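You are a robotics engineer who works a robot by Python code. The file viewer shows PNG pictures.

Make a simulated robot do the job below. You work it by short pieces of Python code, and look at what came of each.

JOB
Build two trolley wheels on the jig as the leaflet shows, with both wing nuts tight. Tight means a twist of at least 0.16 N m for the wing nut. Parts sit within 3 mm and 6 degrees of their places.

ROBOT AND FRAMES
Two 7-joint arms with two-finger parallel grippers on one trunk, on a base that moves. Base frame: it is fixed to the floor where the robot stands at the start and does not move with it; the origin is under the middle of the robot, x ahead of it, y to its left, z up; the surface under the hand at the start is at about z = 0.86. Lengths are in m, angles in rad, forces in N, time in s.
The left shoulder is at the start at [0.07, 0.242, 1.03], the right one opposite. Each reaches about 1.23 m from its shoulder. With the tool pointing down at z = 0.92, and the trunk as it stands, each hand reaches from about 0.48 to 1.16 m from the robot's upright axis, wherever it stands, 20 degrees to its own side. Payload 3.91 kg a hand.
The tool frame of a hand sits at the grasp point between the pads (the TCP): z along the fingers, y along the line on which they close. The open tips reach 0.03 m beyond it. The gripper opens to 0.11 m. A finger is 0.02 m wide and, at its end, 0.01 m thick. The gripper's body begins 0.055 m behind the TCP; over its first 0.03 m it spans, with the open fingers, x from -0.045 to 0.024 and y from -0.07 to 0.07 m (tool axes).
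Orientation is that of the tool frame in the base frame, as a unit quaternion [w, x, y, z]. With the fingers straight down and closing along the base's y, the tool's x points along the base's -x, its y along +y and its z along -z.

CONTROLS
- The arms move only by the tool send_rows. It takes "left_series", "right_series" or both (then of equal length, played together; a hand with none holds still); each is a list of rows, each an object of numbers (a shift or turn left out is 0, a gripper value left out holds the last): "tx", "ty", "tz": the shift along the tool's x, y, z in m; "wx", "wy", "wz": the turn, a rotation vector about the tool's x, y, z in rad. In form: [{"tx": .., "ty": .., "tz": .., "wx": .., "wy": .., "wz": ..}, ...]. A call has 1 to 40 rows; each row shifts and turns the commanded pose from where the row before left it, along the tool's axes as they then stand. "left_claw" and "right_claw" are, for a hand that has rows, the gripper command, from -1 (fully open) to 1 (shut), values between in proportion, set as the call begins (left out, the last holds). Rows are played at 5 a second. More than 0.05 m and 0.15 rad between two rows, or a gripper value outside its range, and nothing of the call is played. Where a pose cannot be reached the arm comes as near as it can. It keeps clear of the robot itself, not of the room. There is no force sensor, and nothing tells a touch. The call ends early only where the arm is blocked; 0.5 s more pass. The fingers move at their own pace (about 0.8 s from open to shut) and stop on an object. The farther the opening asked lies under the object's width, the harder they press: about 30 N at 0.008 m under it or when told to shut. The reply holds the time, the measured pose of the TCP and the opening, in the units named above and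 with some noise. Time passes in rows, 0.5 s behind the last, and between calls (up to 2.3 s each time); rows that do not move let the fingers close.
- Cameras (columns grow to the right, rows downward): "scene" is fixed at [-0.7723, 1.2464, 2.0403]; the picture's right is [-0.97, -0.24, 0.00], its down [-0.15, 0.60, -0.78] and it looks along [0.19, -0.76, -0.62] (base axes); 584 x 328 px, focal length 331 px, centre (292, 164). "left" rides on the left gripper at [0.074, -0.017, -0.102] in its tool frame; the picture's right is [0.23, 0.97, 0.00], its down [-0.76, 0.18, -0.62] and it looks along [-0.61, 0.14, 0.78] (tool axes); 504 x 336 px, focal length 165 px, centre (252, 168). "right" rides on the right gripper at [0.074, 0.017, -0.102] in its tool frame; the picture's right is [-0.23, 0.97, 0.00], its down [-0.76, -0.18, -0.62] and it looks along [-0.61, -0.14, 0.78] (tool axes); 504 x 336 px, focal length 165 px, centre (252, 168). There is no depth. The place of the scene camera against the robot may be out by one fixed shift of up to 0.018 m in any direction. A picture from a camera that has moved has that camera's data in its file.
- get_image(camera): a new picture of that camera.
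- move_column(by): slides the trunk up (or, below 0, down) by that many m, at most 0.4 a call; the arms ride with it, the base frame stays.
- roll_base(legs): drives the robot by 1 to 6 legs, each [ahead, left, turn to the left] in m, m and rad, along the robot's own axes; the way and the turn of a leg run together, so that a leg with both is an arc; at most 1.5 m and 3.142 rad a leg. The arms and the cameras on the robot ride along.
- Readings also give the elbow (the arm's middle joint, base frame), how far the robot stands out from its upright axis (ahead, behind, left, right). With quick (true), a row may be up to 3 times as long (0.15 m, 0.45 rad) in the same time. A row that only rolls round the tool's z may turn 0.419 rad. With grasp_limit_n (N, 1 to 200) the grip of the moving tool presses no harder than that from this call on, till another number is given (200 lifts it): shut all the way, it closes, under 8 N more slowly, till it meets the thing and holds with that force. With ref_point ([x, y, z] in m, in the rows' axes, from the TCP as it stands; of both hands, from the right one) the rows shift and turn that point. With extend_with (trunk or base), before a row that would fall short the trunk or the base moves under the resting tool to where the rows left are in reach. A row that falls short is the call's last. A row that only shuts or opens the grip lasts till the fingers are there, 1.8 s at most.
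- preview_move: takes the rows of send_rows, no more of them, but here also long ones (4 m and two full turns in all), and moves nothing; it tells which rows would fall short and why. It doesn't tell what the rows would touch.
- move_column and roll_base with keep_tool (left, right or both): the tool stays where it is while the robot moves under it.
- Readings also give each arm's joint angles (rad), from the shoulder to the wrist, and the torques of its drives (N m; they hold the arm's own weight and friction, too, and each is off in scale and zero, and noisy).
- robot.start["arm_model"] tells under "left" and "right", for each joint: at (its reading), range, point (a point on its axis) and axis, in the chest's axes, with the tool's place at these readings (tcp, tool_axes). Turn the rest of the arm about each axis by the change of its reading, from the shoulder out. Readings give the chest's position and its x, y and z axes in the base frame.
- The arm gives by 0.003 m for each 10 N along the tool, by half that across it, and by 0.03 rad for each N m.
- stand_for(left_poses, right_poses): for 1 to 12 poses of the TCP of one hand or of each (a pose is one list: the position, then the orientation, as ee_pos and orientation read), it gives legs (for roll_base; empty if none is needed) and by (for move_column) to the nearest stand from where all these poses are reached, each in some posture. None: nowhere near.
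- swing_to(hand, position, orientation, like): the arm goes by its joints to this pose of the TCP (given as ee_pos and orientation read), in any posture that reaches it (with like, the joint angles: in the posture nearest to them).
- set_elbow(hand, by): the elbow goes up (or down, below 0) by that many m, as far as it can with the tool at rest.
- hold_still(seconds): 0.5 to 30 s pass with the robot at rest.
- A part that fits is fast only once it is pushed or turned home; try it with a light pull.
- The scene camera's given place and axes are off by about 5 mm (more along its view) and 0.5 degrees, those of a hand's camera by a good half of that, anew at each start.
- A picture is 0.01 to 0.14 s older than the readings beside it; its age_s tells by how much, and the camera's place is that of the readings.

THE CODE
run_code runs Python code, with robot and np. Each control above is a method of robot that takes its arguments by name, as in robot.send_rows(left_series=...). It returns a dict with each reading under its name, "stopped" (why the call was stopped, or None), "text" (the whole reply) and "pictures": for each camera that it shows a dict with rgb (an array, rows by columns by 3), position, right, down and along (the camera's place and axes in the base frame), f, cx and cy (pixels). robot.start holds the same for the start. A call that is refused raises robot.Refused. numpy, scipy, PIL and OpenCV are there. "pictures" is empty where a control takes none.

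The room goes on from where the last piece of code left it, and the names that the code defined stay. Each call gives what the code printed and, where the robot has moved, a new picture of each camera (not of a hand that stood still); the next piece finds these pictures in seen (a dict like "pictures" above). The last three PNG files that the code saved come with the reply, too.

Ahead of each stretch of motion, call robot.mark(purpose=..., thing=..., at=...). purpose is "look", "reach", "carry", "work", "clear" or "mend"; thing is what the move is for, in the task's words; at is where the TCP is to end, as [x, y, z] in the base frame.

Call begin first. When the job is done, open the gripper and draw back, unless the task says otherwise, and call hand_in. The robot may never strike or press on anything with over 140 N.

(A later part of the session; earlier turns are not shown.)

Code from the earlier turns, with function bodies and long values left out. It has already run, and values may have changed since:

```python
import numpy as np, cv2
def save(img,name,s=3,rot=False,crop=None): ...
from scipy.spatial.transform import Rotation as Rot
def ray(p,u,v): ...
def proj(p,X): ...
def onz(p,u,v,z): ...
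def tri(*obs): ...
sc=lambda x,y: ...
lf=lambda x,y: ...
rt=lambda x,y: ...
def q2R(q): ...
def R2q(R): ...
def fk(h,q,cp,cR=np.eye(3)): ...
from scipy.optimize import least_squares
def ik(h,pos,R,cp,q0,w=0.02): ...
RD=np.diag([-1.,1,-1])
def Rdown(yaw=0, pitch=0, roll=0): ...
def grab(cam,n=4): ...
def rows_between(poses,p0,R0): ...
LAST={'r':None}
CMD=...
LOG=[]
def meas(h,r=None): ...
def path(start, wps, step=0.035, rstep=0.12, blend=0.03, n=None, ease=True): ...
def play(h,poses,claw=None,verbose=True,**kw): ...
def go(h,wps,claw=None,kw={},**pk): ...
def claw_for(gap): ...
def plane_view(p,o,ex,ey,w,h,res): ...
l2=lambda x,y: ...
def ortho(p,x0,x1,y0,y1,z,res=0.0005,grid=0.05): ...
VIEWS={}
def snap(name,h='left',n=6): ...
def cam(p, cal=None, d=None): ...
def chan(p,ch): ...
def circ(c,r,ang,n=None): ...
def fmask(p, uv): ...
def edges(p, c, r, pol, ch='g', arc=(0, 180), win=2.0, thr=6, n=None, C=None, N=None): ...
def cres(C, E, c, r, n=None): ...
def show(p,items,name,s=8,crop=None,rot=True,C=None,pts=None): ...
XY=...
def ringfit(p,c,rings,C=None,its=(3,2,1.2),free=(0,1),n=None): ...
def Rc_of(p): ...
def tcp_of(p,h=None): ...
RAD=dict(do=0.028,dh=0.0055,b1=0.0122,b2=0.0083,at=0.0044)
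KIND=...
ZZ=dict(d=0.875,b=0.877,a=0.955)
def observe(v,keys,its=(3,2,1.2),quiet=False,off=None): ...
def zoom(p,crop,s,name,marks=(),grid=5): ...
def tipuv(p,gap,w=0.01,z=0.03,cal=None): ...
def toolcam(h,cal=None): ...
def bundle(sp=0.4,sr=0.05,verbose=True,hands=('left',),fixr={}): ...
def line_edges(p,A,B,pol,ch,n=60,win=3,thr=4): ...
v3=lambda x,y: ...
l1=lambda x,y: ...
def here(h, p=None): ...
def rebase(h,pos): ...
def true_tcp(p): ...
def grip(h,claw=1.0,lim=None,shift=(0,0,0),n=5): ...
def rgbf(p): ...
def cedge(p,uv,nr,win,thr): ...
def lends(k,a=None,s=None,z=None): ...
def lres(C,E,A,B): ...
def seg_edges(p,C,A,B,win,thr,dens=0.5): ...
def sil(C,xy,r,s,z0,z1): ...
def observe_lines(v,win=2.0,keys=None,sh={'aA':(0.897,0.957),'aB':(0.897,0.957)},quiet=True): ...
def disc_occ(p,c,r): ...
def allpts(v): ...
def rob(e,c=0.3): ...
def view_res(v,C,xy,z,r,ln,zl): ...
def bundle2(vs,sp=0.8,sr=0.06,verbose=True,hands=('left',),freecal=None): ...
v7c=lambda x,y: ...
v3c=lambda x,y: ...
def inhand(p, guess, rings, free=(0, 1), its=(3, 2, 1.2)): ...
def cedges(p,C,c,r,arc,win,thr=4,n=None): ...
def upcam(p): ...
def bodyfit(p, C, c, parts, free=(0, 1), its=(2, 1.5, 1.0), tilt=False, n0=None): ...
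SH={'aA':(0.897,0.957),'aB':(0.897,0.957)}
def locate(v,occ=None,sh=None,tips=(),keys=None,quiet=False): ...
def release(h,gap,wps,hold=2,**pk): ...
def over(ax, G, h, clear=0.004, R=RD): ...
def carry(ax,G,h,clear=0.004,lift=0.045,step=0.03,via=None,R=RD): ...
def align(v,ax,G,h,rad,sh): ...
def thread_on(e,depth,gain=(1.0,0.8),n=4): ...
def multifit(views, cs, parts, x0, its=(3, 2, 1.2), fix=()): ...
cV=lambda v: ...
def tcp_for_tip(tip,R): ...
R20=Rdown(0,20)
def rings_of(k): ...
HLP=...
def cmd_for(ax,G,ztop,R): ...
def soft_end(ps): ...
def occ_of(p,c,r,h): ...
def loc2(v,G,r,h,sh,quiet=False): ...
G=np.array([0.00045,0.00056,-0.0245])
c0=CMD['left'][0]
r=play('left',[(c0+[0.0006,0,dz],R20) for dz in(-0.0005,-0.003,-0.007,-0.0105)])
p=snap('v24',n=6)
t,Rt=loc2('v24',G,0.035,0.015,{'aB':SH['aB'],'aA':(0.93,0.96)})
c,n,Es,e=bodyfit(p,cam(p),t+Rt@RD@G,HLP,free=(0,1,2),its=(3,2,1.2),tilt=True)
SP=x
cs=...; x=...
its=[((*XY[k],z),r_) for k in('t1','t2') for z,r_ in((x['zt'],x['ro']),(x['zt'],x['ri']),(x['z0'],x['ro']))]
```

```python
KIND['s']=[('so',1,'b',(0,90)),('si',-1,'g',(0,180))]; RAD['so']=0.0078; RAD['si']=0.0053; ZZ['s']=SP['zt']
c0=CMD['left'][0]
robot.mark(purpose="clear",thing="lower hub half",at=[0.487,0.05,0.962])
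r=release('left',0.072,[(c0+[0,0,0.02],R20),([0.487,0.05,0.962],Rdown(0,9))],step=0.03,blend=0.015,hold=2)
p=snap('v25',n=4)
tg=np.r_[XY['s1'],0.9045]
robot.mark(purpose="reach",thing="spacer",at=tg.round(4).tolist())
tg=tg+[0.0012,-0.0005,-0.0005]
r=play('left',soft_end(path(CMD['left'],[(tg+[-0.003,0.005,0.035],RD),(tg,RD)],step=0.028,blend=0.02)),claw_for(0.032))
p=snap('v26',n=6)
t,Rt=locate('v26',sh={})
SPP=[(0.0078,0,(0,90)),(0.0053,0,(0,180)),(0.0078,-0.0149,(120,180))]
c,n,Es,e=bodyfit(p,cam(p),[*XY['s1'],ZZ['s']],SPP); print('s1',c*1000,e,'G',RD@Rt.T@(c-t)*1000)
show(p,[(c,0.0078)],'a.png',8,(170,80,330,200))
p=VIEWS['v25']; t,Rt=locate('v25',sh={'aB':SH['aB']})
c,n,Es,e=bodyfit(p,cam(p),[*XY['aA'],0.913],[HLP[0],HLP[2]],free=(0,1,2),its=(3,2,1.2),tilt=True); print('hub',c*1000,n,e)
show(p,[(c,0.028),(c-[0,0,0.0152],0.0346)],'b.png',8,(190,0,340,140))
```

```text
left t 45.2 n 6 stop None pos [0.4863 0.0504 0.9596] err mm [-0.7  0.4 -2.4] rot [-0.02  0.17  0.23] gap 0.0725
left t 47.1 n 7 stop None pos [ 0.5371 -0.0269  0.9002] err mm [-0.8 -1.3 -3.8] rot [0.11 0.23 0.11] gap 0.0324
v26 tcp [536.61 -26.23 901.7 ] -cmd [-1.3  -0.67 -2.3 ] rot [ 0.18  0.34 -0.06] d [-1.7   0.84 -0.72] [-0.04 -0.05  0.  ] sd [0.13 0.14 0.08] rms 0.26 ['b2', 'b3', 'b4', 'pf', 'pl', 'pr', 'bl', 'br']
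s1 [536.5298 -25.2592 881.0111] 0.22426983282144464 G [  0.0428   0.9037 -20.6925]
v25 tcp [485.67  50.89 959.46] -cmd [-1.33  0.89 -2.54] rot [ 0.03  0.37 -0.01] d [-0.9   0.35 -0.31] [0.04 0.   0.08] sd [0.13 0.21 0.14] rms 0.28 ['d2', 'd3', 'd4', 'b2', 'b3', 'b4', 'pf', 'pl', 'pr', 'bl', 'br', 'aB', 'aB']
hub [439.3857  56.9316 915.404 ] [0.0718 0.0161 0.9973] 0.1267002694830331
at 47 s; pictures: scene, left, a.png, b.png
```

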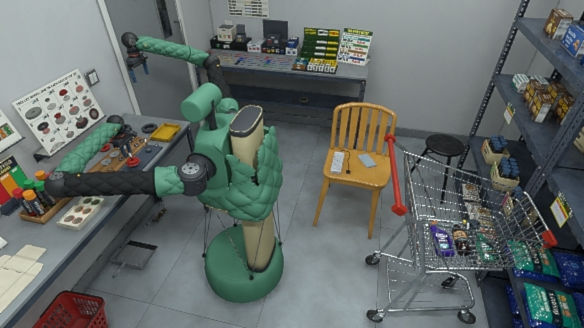

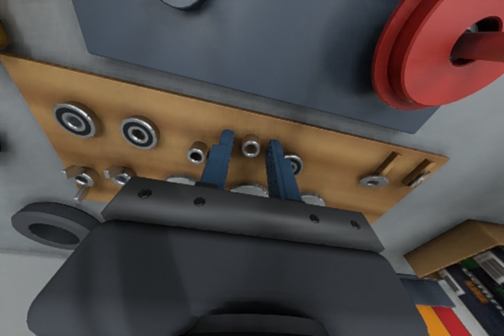

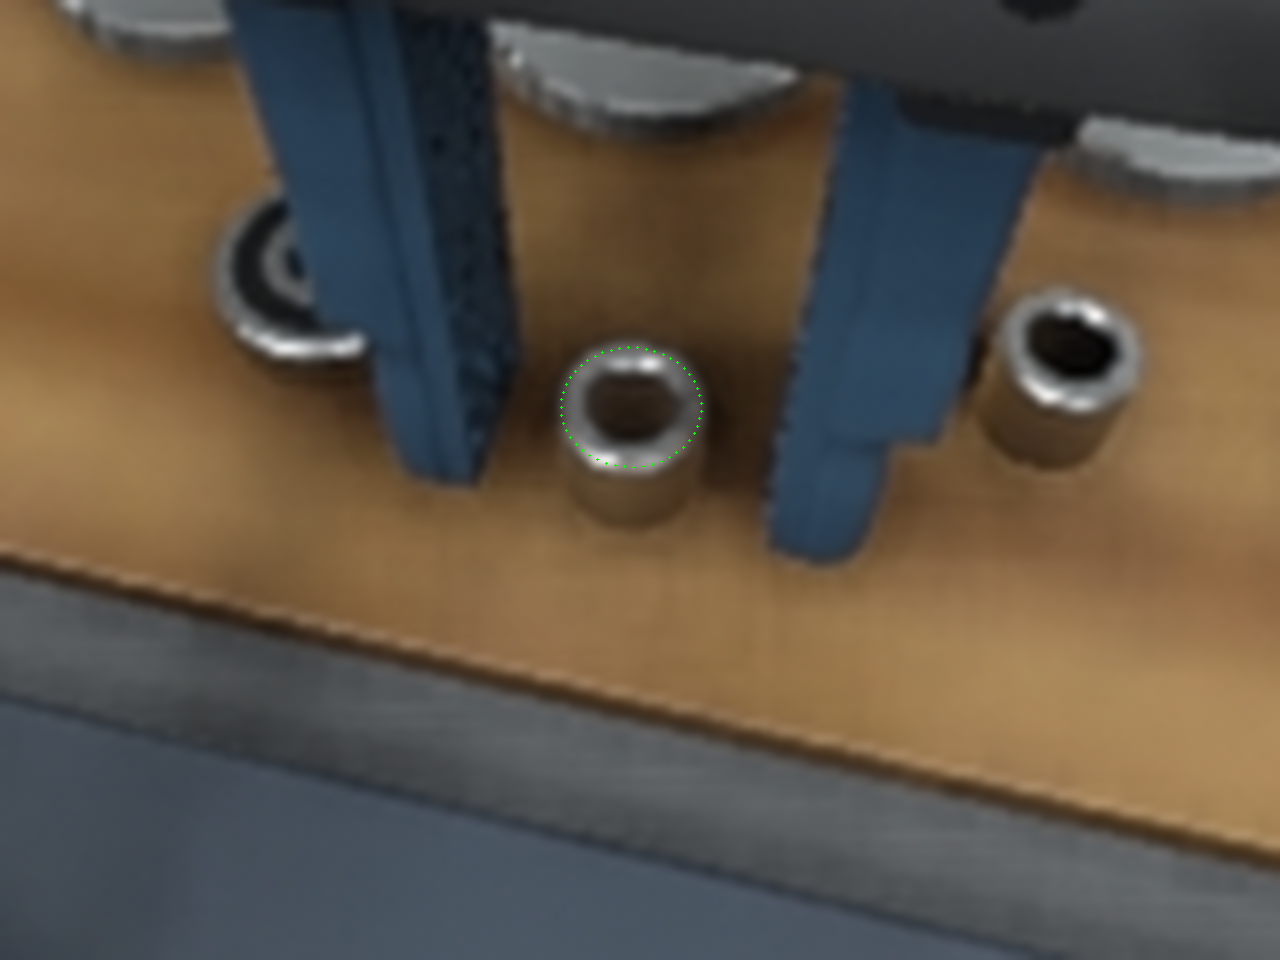

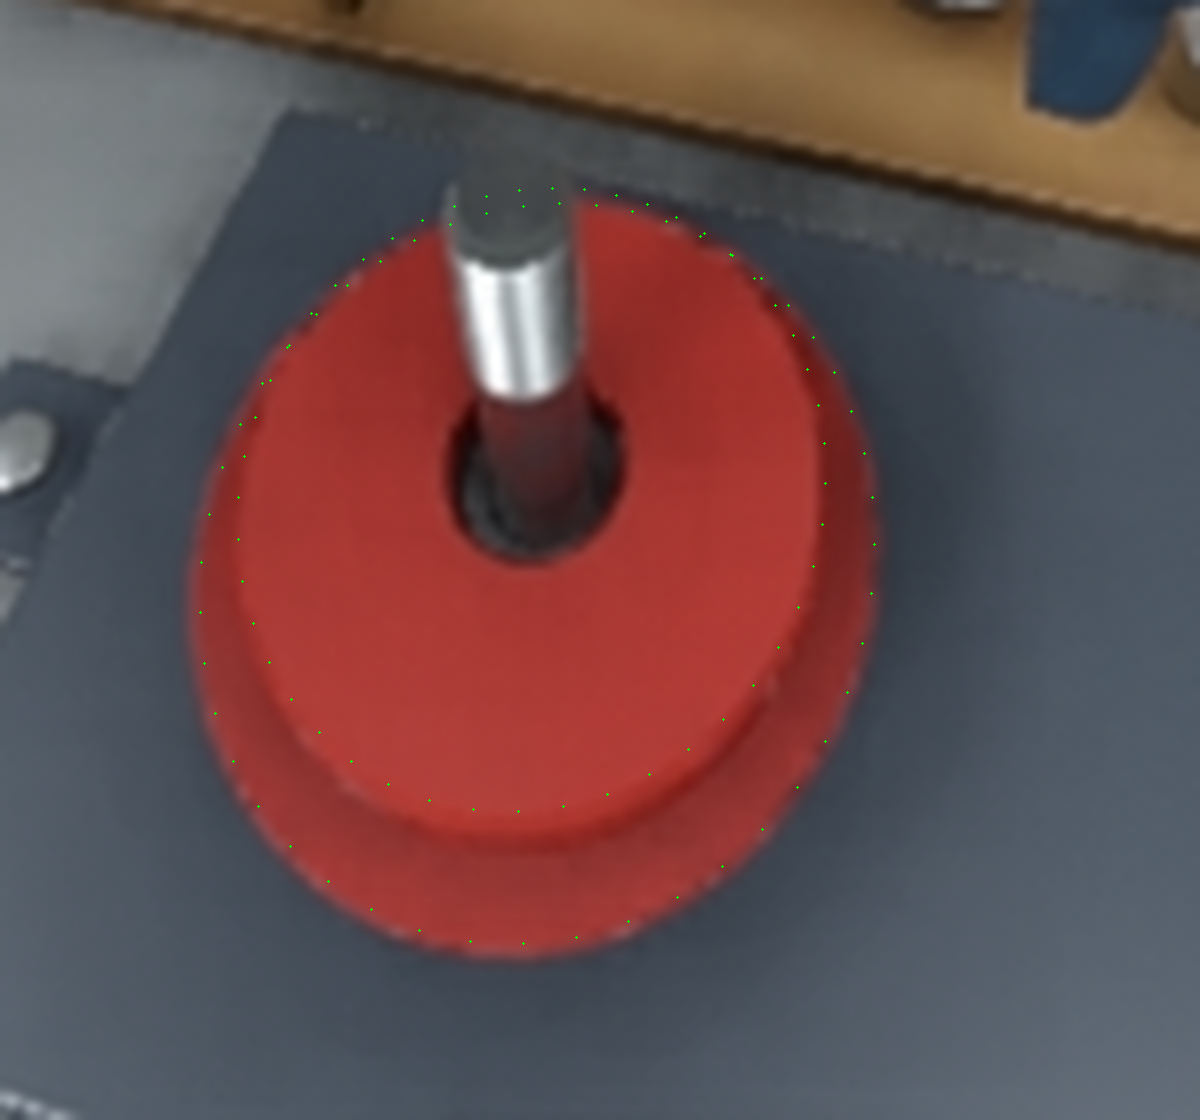

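```python
for k,p in VIEWS.items():
    if 'r' in p and 'd' in p:
        t,Rt=true_tcp(p); r_=p['r']; print(k,(t*1000).round(1),((t-p['cmd'][0])*1000).round(1),((np.array(r_['left_ee_pos'])-p['cmd'][0])*1000).round(1),r_['left_joint torques'],r_['chest position'][2])
def jointfit(views,c,parts,its=(3,2,1.2),n0=(0,0,1.)):
    c=np.array(c,float); n=np.array(n0,float)
    for w in its:
        ob=[(cam(VIEWS[v]),r_,dz,cedges(VIEWS[v],cam(VIEWS[v]),c+n*dz,r_,arc,w,n=n)) for v in views for r_,dz,arc in parts[v]]
        def un(x): nn=np.array([x[3]/50,x[4]/50,1]); return x[:3]/1000,nn/np.linalg.norm(nn)
        def f(x):
            cc,nn=un(x); return np.concatenate([cres(C,E,cc+nn*dz,r_,nn) for C,r_,dz,E in ob if len(E)])
        s=least_squares(f,np.r_[c*1000,n[:2]/n[2]*50],loss='cauchy',f_scale=0.25); c,n=un(s.x)
    print('centre',c*1000,'tilt deg',np.degrees(n[:2]),'med',np.median(abs(s.fun))); return c,n,ob
c,n,ob=jointfit(['v25','v26'],[*XY['aA'],0.914],{'v25':[(0.0349,-0.0125,(50,180)),(0.0087,0,(60,180))],'v26':[(0.0349,-0.0148,(110,180)),(0.028,0,(0,80)),(0.0087,0,(60,180))]})
show(VIEWS['v26'],[(c,0.028,n),(c-n*0.0148,0.0349,n),(c,0.0087,n)],'a.png',10,(360,0,504,130))
```

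```text
v3 [ 487.3   51.7 1041.5] [2.3 1.7 1.5] [ 2.5  1.8 -0.5] [44.07, -3.94, 14.46, -4.38, 0.23, 0.18, 0.07] 1.028
v4 [616.5 147.5 946.1] [-3.5  1.5  1.1] [-3.5  1.9  1.1] [47.85, -3.41, 15.87, -1.57, 0.21, 0.26, 0.1] 1.0309
v5 [620.7 147.  899.2] [ 1.8 -0.9  1. ] [ 2.8 -1.2 -0.7] [45.51, -3.01, 14.63, -0.04, 0.52, 0.36, 0.06] 1.0328
v6 [619.8 146.8 899.1] [-0.9  1.2  3.3] [-0.1  1.8  2.6] [43.34, -2.58, 12.98, -0.43, 0.39, 0.13, 0.07] 1.0328
v7 [ 470.9   58.5 1008.4] [-1.1  1.5 -0.6] [-1.4  0.8 -1.3] [43.26, -3.62, 14.2, -4.27, 0.36, 0.21, 0.08] 1.0302
v8 [439.9  57.  996.3] [-0.6  1.7 -1.7] [-1.   1.  -2.6] [42.56, -3.87, 13.84, -3.93, 0.38, 0.29, 0.0] 1.0301
v9 [439.7  56.2 987.7] [-0.6  1.2  0.7] [-0.8  0.7 -1.7] [42.1, -4.08, 13.47, -3.14, 0.42, 0.01, 0.05] 1.0301
v10 [440.1  55.8 921.2] [-0.4  0.5  1.2] [-0.5 -0.9 -0.8] [41.6, -4.95, 13.27, -1.69, 0.41, -0.66, 0.07] 1.0266
v11 [483.9  63.1 953.3] [-1.1  1.1  1.3] [-1.   1.4  0.6] [44.85, -2.89, 13.97, -2.75, 0.26, 0.19, 0.09] 1.0265
v12 [536.2  69.4 899.2] [-1.3  0.4  2.4] [-1.   0.4  1.9] [43.2, -3.07, 13.22, 0.11, 0.68, 0.23, 0.05] 1.0307
v13 [564.8  55.2 898.8] [-0.6 -1.2  2. ] [-0.1  0.2  1.2] [38.62, -3.93, 8.81, -0.31, 0.7, 0.14, 0.02] 1.0287
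v14 [564.7  55.  898.8] [-0.8 -1.5  2. ] [-0.2 -0.   1.2] [38.98, -3.73, 8.53, -0.33, 0.42, 0.1, 0.13] 1.0284
v15 [439.4  56.9 999.8] [0.1 1.7 0.1] [ 0.7  1.8 -1.1] [42.5, -4.09, 13.51, -4.25, 0.36, 0.27, 0.07] 1.0321
v16 [439.3  56.  984.5] [ 0.3  1.2 -0.2] [ 0.   0.3 -1.8] [42.6, -6.64, 13.27, -2.49, 0.76, -0.53, 0.12] 1.0321
v17 [437.9  56.4 929.3] [-0.8  0.8  2.1] [-1.5 -0.3  1. ] [38.48, -5.06, 10.52, -1.07, 0.8, -0.2, -0.03] 1.0289
v18 [489.6  61.1 956. ] [-0.4  1.1 -1. ] [-0.6  1.4 -1.9] [44.66, -3.74, 14.41, -2.47, 0.46, 0.32, 0.03] 1.0319
v19 [723.2  72.4 891.7] [-2.5 -1.1 -2.5] [-1.3 -0.2 -3.1] [51.78, -1.88, 16.2, -0.97, -0.08, 0.04, 0.07] 1.0296
v20 [725.6  73.3 893.6] [-1.1 -0.7 -2.8] [ 0.9 -0.7 -1.6] [53.06, -2.22, 16.41, -0.79, -0.08, 0.07, 0.1] 1.0295
v21 [724.8  73.2 895.3] [-1.9 -0.8 -1.1] [ 0.6 -0.7 -0.3] [50.05, -1.95, 14.48, -1.51, -0.07, 0.22, 0.06] 1.0296
v22 [ 429.7   55.5 1005.6] [-1.7  0.5 -1.1] [-0.9 -0.4 -2.1] [40.01, -4.91, 12.62, -5.26, -0.15, 0.34, 0.05] 1.0298
v23 [430.3  57.  944.5] [-2.2  0.8 -2.1] [-1.5 -1.2 -2.5] [41.06, -3.82, 12.74, -3.25, 0.01, 0.27, 0.08] 1.0298
v24 [430.9  57.3 935.2] [-2.2  1.2 -0.9] [-2.2  0.3 -1. ] [38.85, -4.91, 10.48, -0.53, 1.15, 0.2, 0.04] 1.0299
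v25 [485.7  50.9 959.5] [-1.3  0.9 -2.5] [-0.7  0.4 -2.4] [43.83, -2.7, 13.85, -3.02, 0.1, 0.13, 0.08] 1.0293
v26 [536.6 -26.2 901.7] [-1.3 -0.7 -2.3] [-0.8 -1.3 -3.8] [49.11, -1.45, 15.67, -1.17, 0.24, 0.14, 0.07] 1.0301
centre [439.1693  56.6513 912.3536] tilt deg [ 1.2804 -1.1337] med 0.2477805035796886
at 47 s; pictures: a.png
```

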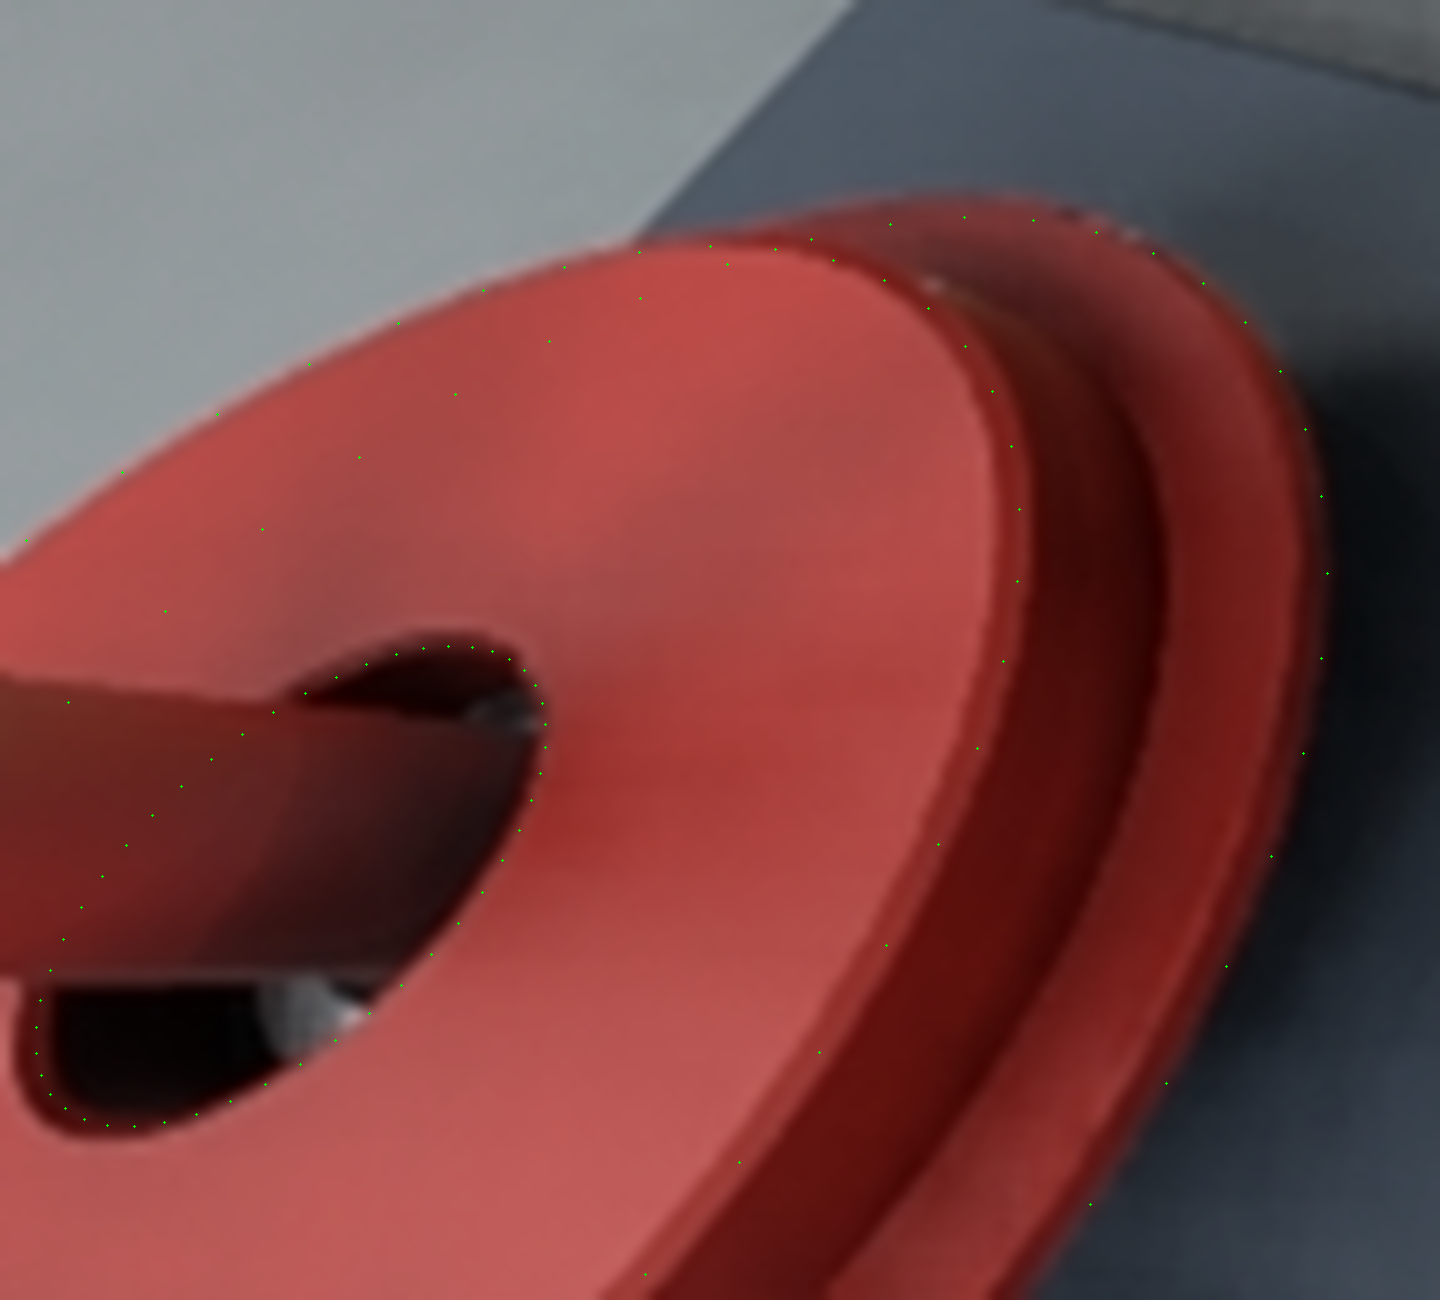

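```python
TIP=0.0335
r=play('left',[(CMD['left'][0]+[0,0.0003,0.0042],RD)])
p=snap('v27',n=3); t,Rt=locate('v27',sh={})
r=grip('left',1.0,20,n=3)
p=snap('v28',n=6); t,Rt=locate('v28',sh={})
SPP=[(0.0078,0,(0,60)),(0.0053,0,(0,180)),(0.0078,-0.0149,(120,180))]
c,n,Es,e=bodyfit(p,cam(p),[*XY['s1'],ZZ['s']],SPP); G=RD@Rt.T@(c-t); print('s1',c*1000,e,'G',G*1000)
show(p,[(c,0.0078),(c,0.0053),(c-[0,0,0.0149],0.0078)],'a.png',14,(210,110,290,175))
```

```text
left t 47.6 n 1 stop None pos [ 0.537  -0.0263  0.9061] err mm [-0.9 -1.  -2.1] rot [0.11 0.23 0.11] gap 0.0324
v27 tcp [536.22 -25.85 905.41] -cmd [-1.7  -0.6  -2.79] rot [ 0.17  0.34 -0.05] d [-1.   -0.27 -1.11] [ 0.01 -0.04  0.02] sd [0.14 0.14 0.08] rms 0.23 ['b2', 'b3', 'b4', 'pf', 'pl', 'pr', 'bl', 'br']
left t 49.2 n 3 stop None pos [ 0.5371 -0.0262  0.9059] err mm [-0.8 -0.9 -2.3] rot [0.   0.23 0.11] gap 0.0151
v28 tcp [536.35 -25.81 906.19] -cmd [-1.57 -0.55 -2.01] rot [-0.03  0.45 -0.07] d [-1.18 -0.16  0.67] [ 0.01 -0.07 -0.05] sd [0.15 0.15 0.09] rms 0.26 ['b2', 'b3', 'b4', 'pf', 'pl', 'pr', 'bl', 'br']
s1 [535.7927 -25.6288 881.0111] 0.2810920079757231 G [ -0.3576   0.19   -25.1791]
at 49 s; pictures: scene, left, a.png
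```

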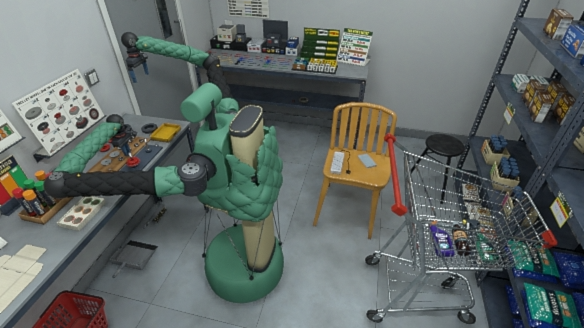

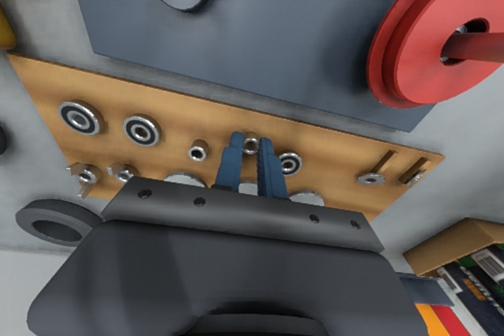

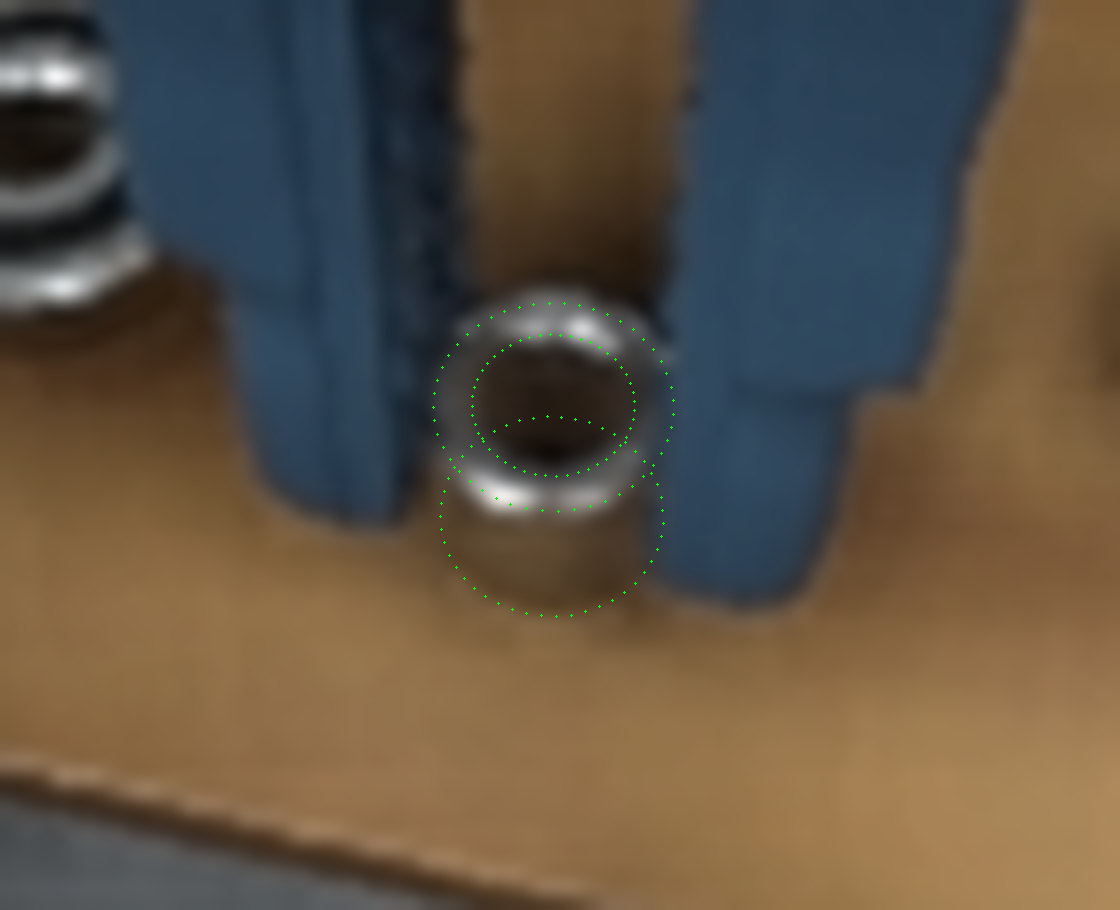

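```python
G=np.array([0.00015,0.00045,-0.0252]); OFF=np.array([-0.0008,0.001,-0.0015])
robot.mark(purpose="carry",thing="spacer onto the left axle",at=[0.440,0.056,0.946])
r=carry('aA',G,0.0155,clear=0.004,lift=0.05)
p=snap('v29',n=8); t,Rt=loc2('v29',G,0.009,0.015,{'aB':SH['aB']})
c=t+Rt@RD@G; e=t+Rt@RD@(G-[0,0,0.0155])-np.r_[XY['aA'],ZZ['a']]; print('hole-axle',e*1000)
print(bodyfit(p,cam(p),c,SPP)[0]*1000-c*1000)
show(p,[(c,0.008),(c-[0,0,0.0152],0.0079),((*XY['aA'],0.9385),0.0048)],'a.png',14,(210,90,290,175))
show(p,[],'b.png',14,(210,90,290,175))
```

```text
left t 51.3 n 9 stop None pos [0.4365 0.0544 1.0065] err mm [-4.  -0.9 -2.1] rot [0.   0.23 0.11] gap 0.0151
v29 tcp [ 437.23   54.96 1007.41] -cmd [-3.3  -0.38 -1.15] rot [-0.01  0.51 -0.02] d [ 0.04  0.92 -0.93] [ 0.04 -0.03 -0.05] sd [0.25 0.3  0.22] rms 0.28 ['b2', 'b3', 'b4', 'pf', 'pl', 'pr', 'bl', 'br', 'aB', 'aB']
hole-axle [-2.8645 -1.3873  4.3488]
[-0.9649  0.1489  0.    ]
at 51 s; pictures: scene, left, a.png, b.png
```

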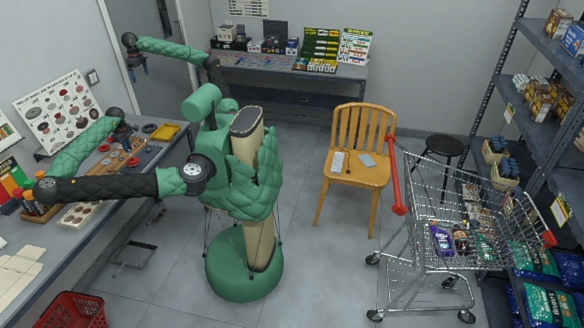

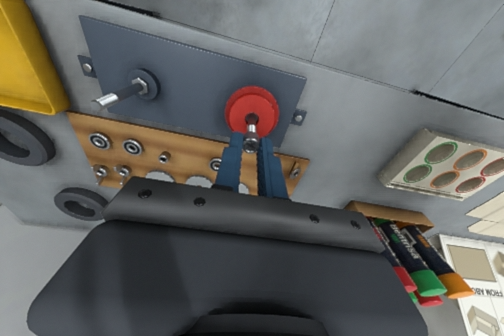

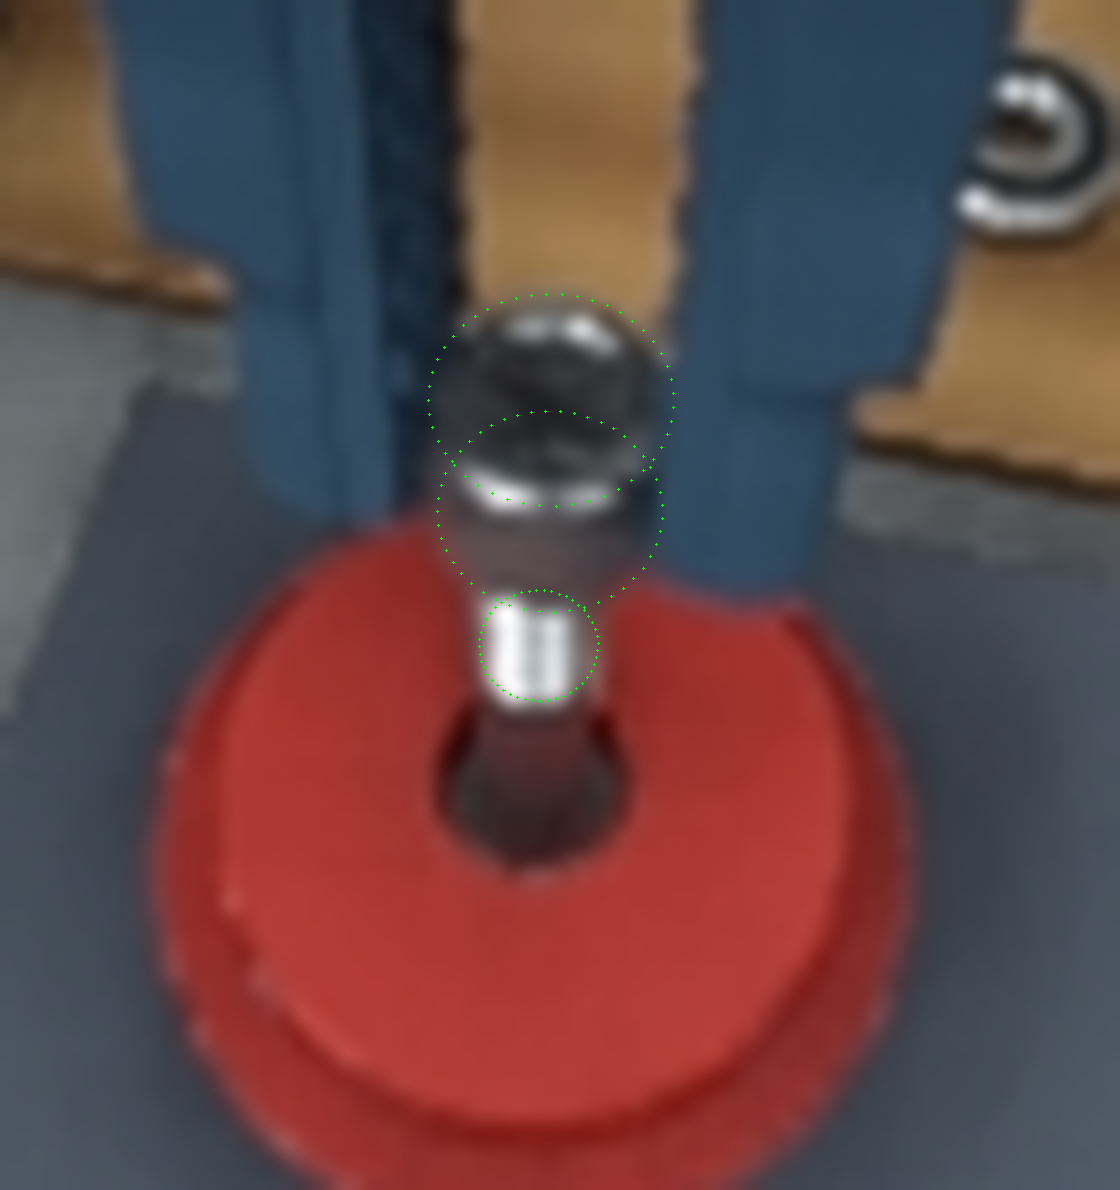

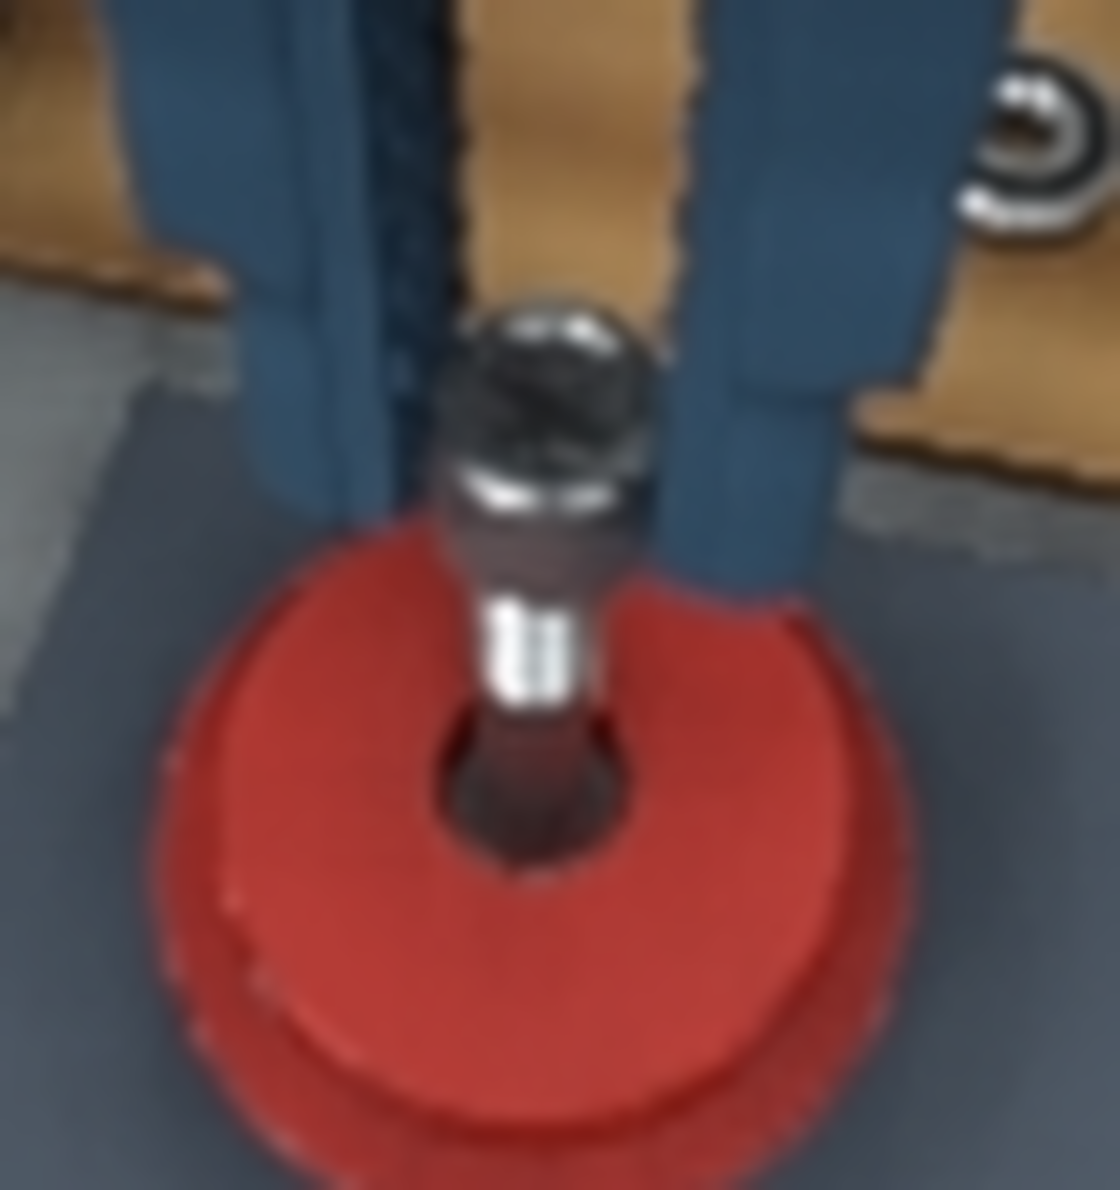

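```python
c0=CMD['left'][0]
r=play('left',[(c0+[0.0022,0.0008,-0.001],RD)]*2)
p=snap('v30',n=6); t,Rt=loc2('v30',G,0.009,0.015,{'aB':SH['aB']})
e=t+Rt@RD@(G-[0,0,0.0155])-np.r_[XY['aA'],ZZ['a']]; print('hole-axle',e*1000)
```

```text
left t 52.0 n 2 stop None pos [0.4392 0.0559 1.0052] err mm [-3.5 -0.2 -2.4] rot [0.   0.23 0.11] gap 0.0151
v30 tcp [ 440.17   55.98 1006.84] -cmd [-2.55 -0.15 -0.73] rot [ 0.    0.52 -0.06] d [-0.42  1.06  0.81] [-0.    0.02  0.02] sd [0.24 0.28 0.22] rms 0.28 ['b2', 'b3', 'b4', 'pf', 'pl', 'pr', 'bl', 'br', 'aB', 'aB']
hole-axle [ 0.0771 -0.3522  3.7739]
at 52 s; pictures: scene
```

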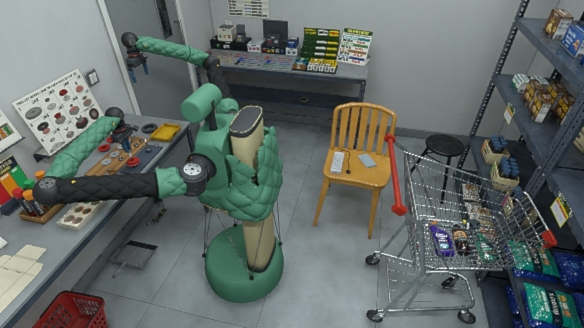

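```python
r=thread_on(e+[0,-0.0002,0],0.012,gain=(1,1))
p=snap('v31',n=6); t,Rt=loc2('v31',G,0.009,0.015,{'aB':SH['aB']})
c=t+Rt@RD@G; e=t+Rt@RD@(G-[0,0,0.0155])-np.r_[XY['aA'],ZZ['a']]; print('hole-axle',e*1000); print(r['left_joint torques'])
show(p,[(c,0.008),(c-[0,0,0.0152],0.0079)],'a.png',12,(210,90,290,175))
```

```text
left t 53.2 n 4 stop None pos [0.4413 0.0558 0.9887] err mm [-1.3 -0.9 -3.1] rot [0.   0.23 0.11] gap 0.0151
v31 tcp [440.87  56.62 991.21] -cmd [-1.78 -0.07 -0.58] rot [ 0.01  0.52 -0.05] d [0.78 1.07 0.87] [-0.01 -0.02  0.02] sd [0.22 0.26 0.2 ] rms 0.26 ['b2', 'b3', 'b4', 'pf', 'pl', 'pr', 'bl', 'br', 'aB', 'aB']
hole-axle [  0.769    0.2888 -11.8546]
[43.29, -3.25, 13.58, -3.8, 0.25, 0.27, 0.07]
at 53 s; pictures: scene, left, a.png
```

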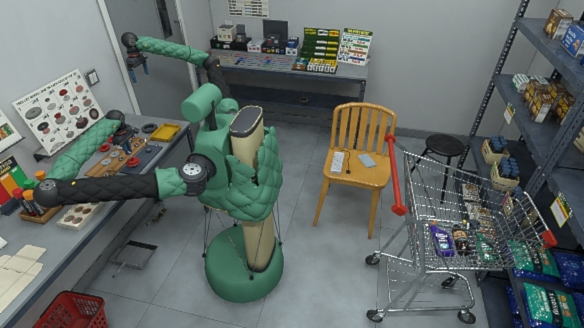

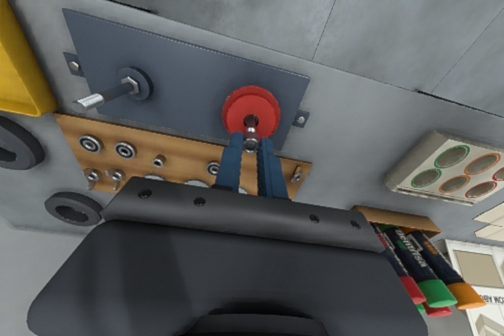

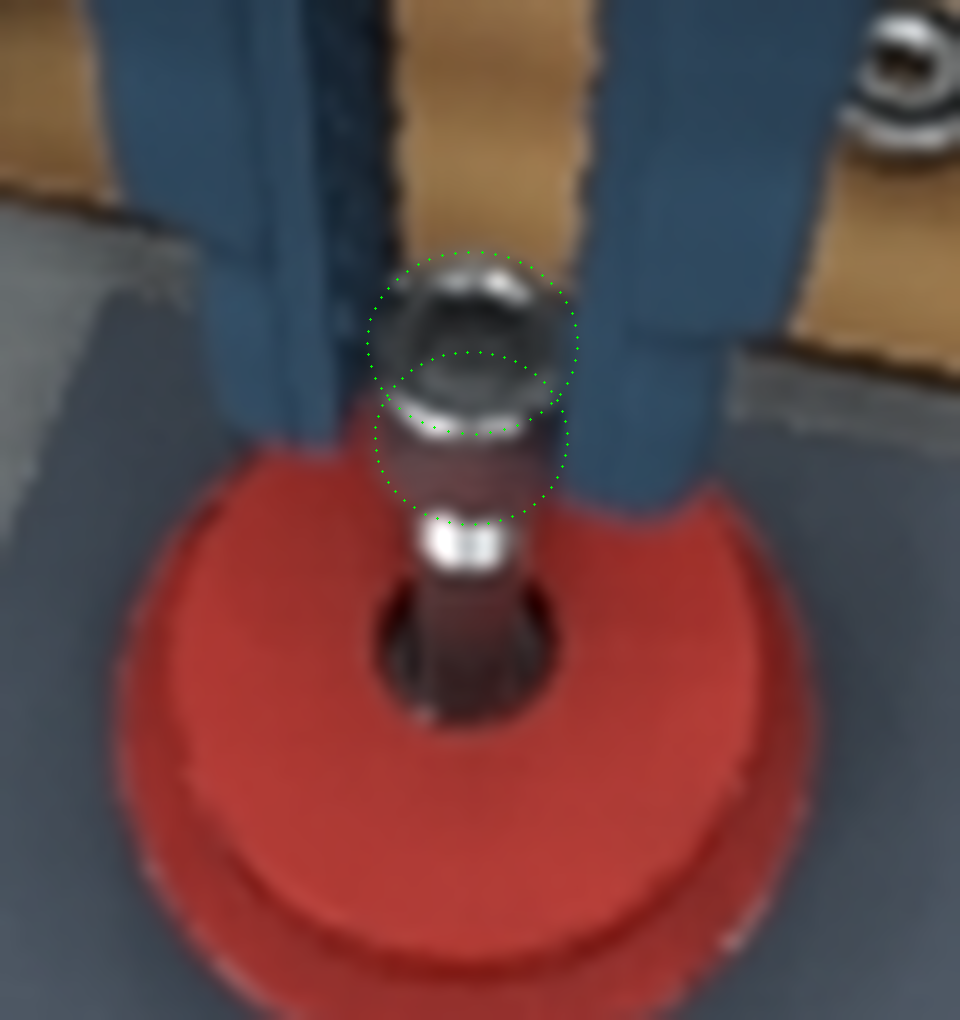

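```python
c0=CMD['left'][0]
r=play('left',soft_end(path(CMD['left'],[([c0[0]-0.0005,c0[1],0.9468],RD)],step=0.012)))
p=snap('v32',n=6); t,Rt=loc2('v32',G,0.009,0.015,{'aB':SH['aB']})
c=t+Rt@RD@G; print('top',c*1000); print(r['left_joint torques'])
show(p,[(c,0.008)],'a.png',10,(200,90,300,190))
```

```text
left t 54.6 n 6 stop None pos [0.4413 0.0557 0.9451] err mm [-0.8 -1.  -1.7] rot [-0.11  0.46  0.11] gap 0.0151
v32 tcp [440.67  57.15 946.98] -cmd [-1.48  0.46  0.18] rot [-0.07  0.51 -0.11] d [-1.26 -0.49  0.05] [-0.03 -0.01  0.  ] sd [0.19 0.23 0.17] rms 0.3 ['b2', 'b3', 'b4', 'pf', 'pl', 'pr', 'br', 'aB', 'aB']
top [440.5965  57.5725 921.7775]
[43.17, -2.58, 13.3, -3.0, 0.13, 0.39, 0.08]
at 55 s; pictures: scene, left, a.png
```

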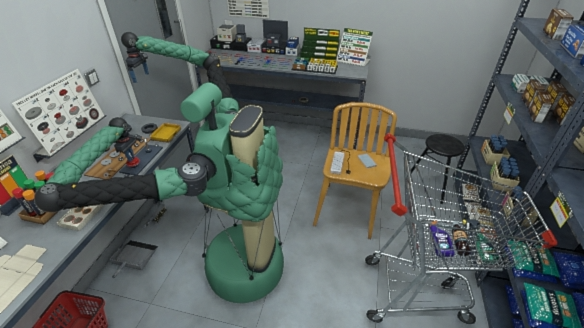

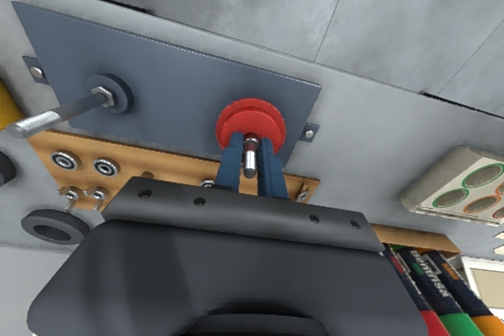

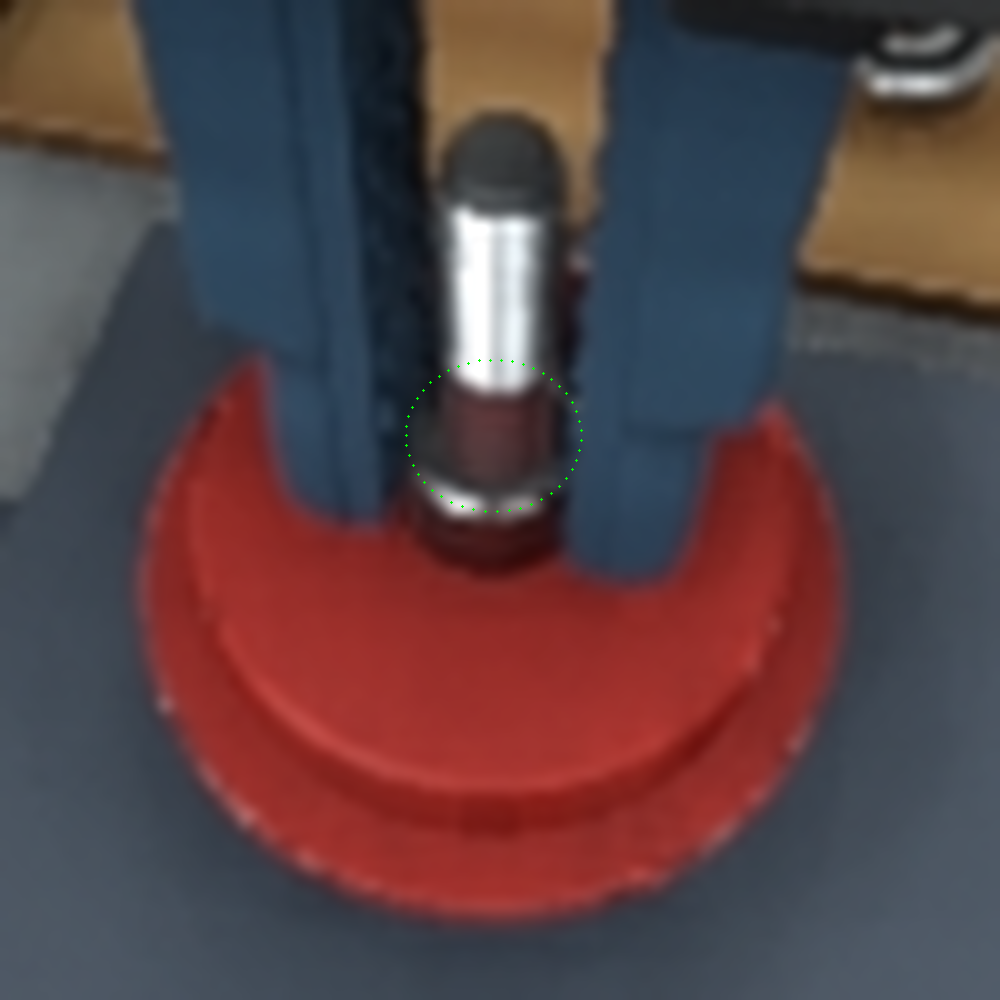

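```python
def play2(pl,pr,cl=None,cr=None,**kw):
    n=max(len(pl),len(pr)); pl=list(pl)+[pl[-1] if pl else CMD['left']]*(n-len(pl)); pr=list(pr)+[pr[-1] if pr else CMD['right']]*(n-len(pr))
    a=dict(left_series=rows_between(pl,*CMD['left']),right_series=rows_between(pr,*CMD['right']))
    if cl is not None: a['left_claw']=float(cl)
    if cr is not None: a['right_claw']=float(cr)
    r=robot.send_rows(**a,**kw); LAST['r']=r
    for h,ps in(('left',pl),('right',pr)):
        CMD[h]=(ps[-1][0].copy(),ps[-1][1].copy()); p,R=meas(h); LOG.append((h,CMD[h],r))
        print(h,'t',r['t'],'n',n,'stop',r['stopped'],'pos',p,'err mm',((p-CMD[h][0])*1000).round(1),'rot',np.degrees(Rot.from_matrix(R@CMD[h][1].T).as_rotvec()).round(2),'gap',r[h+'_finger_gap'])
    return r
def tcp_for_tip(tip,R): return np.array(tip,float)-TIP*R[:,2]
CMD['right']=(np.array([0.5325,-0.325,1.2502]),q2R([-0.002,-0.001,1,0]))
rebase('left',CMD['left'][0]+[-0.0012,0.0002,-0.001]); OFF=np.array([-0.0003,0.0003,-0.0003])
R10=Rdown(0,10); c0=CMD['left'][0]
tgu=tcp_for_tip([XY['u1'][0]+0.001,XY['u1'][1],ZZ['u']-0.0045],R10); hov=tgu+[-0.006,0,0.03]
pl=[CMD['left']]+soft_end(path(CMD['left'],[(c0+[0,0,0.02],RD),([0.49,0.052,0.975],RD),(hov+[-0.04,0.015,0.02],R10),(hov,R10)],step=0.036,blend=0.025))
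pr=soft_end(path(CMD['right'],[([0.545,-0.30,1.06],RD),([XY['t2'][0]-0.012,XY['t2'][1],0.975],RD)],n=len(pl)-1,blend=0.05))
print(len(pl),len(pr),robot.preview_move(left_series=rows_between(pl,*CMD['left']),right_series=rows_between(pr,*CMD['right']))['text'])
robot.mark(purpose="reach",thing="tyre (right hand) and upper hub half (left hand)",at=[0.579,-0.314,0.896])
r=play2(pl,pr,claw_for(0.084),-1)
p=snap('v33',n=4); t,Rt=locate('v33',sh={})
p=snap('r2','right',n=8)
save(p['rgb'],'a.png',3,True)
```

```text
12 12 every row is in reach
left t 58.2 n 12 stop None pos [ 0.7103 -0.0554  0.9291] err mm [ 0.1 -1.6 -2. ] rot [0.09 0.02 0.24] gap 0.0846
right t 58.2 n 12 stop None pos [ 0.5686 -0.3134  0.9758] err mm [1.4 0.8 0.8] rot [ 0.11 -0.34  0.11] gap 0.1099
v33 tcp [709.14 -55.05 928.79] -cmd [-1.03 -1.29 -2.35] rot [0.06 0.23 0.08] d [-1.07  0.73 -1.35] [0.01 0.13 0.07] sd [0.27 0.17 0.14] rms 0.31 ['d2', 'd3', 'u1', 'u2', 'bf']
at 58 s; pictures: scene, right, left, a.png
```

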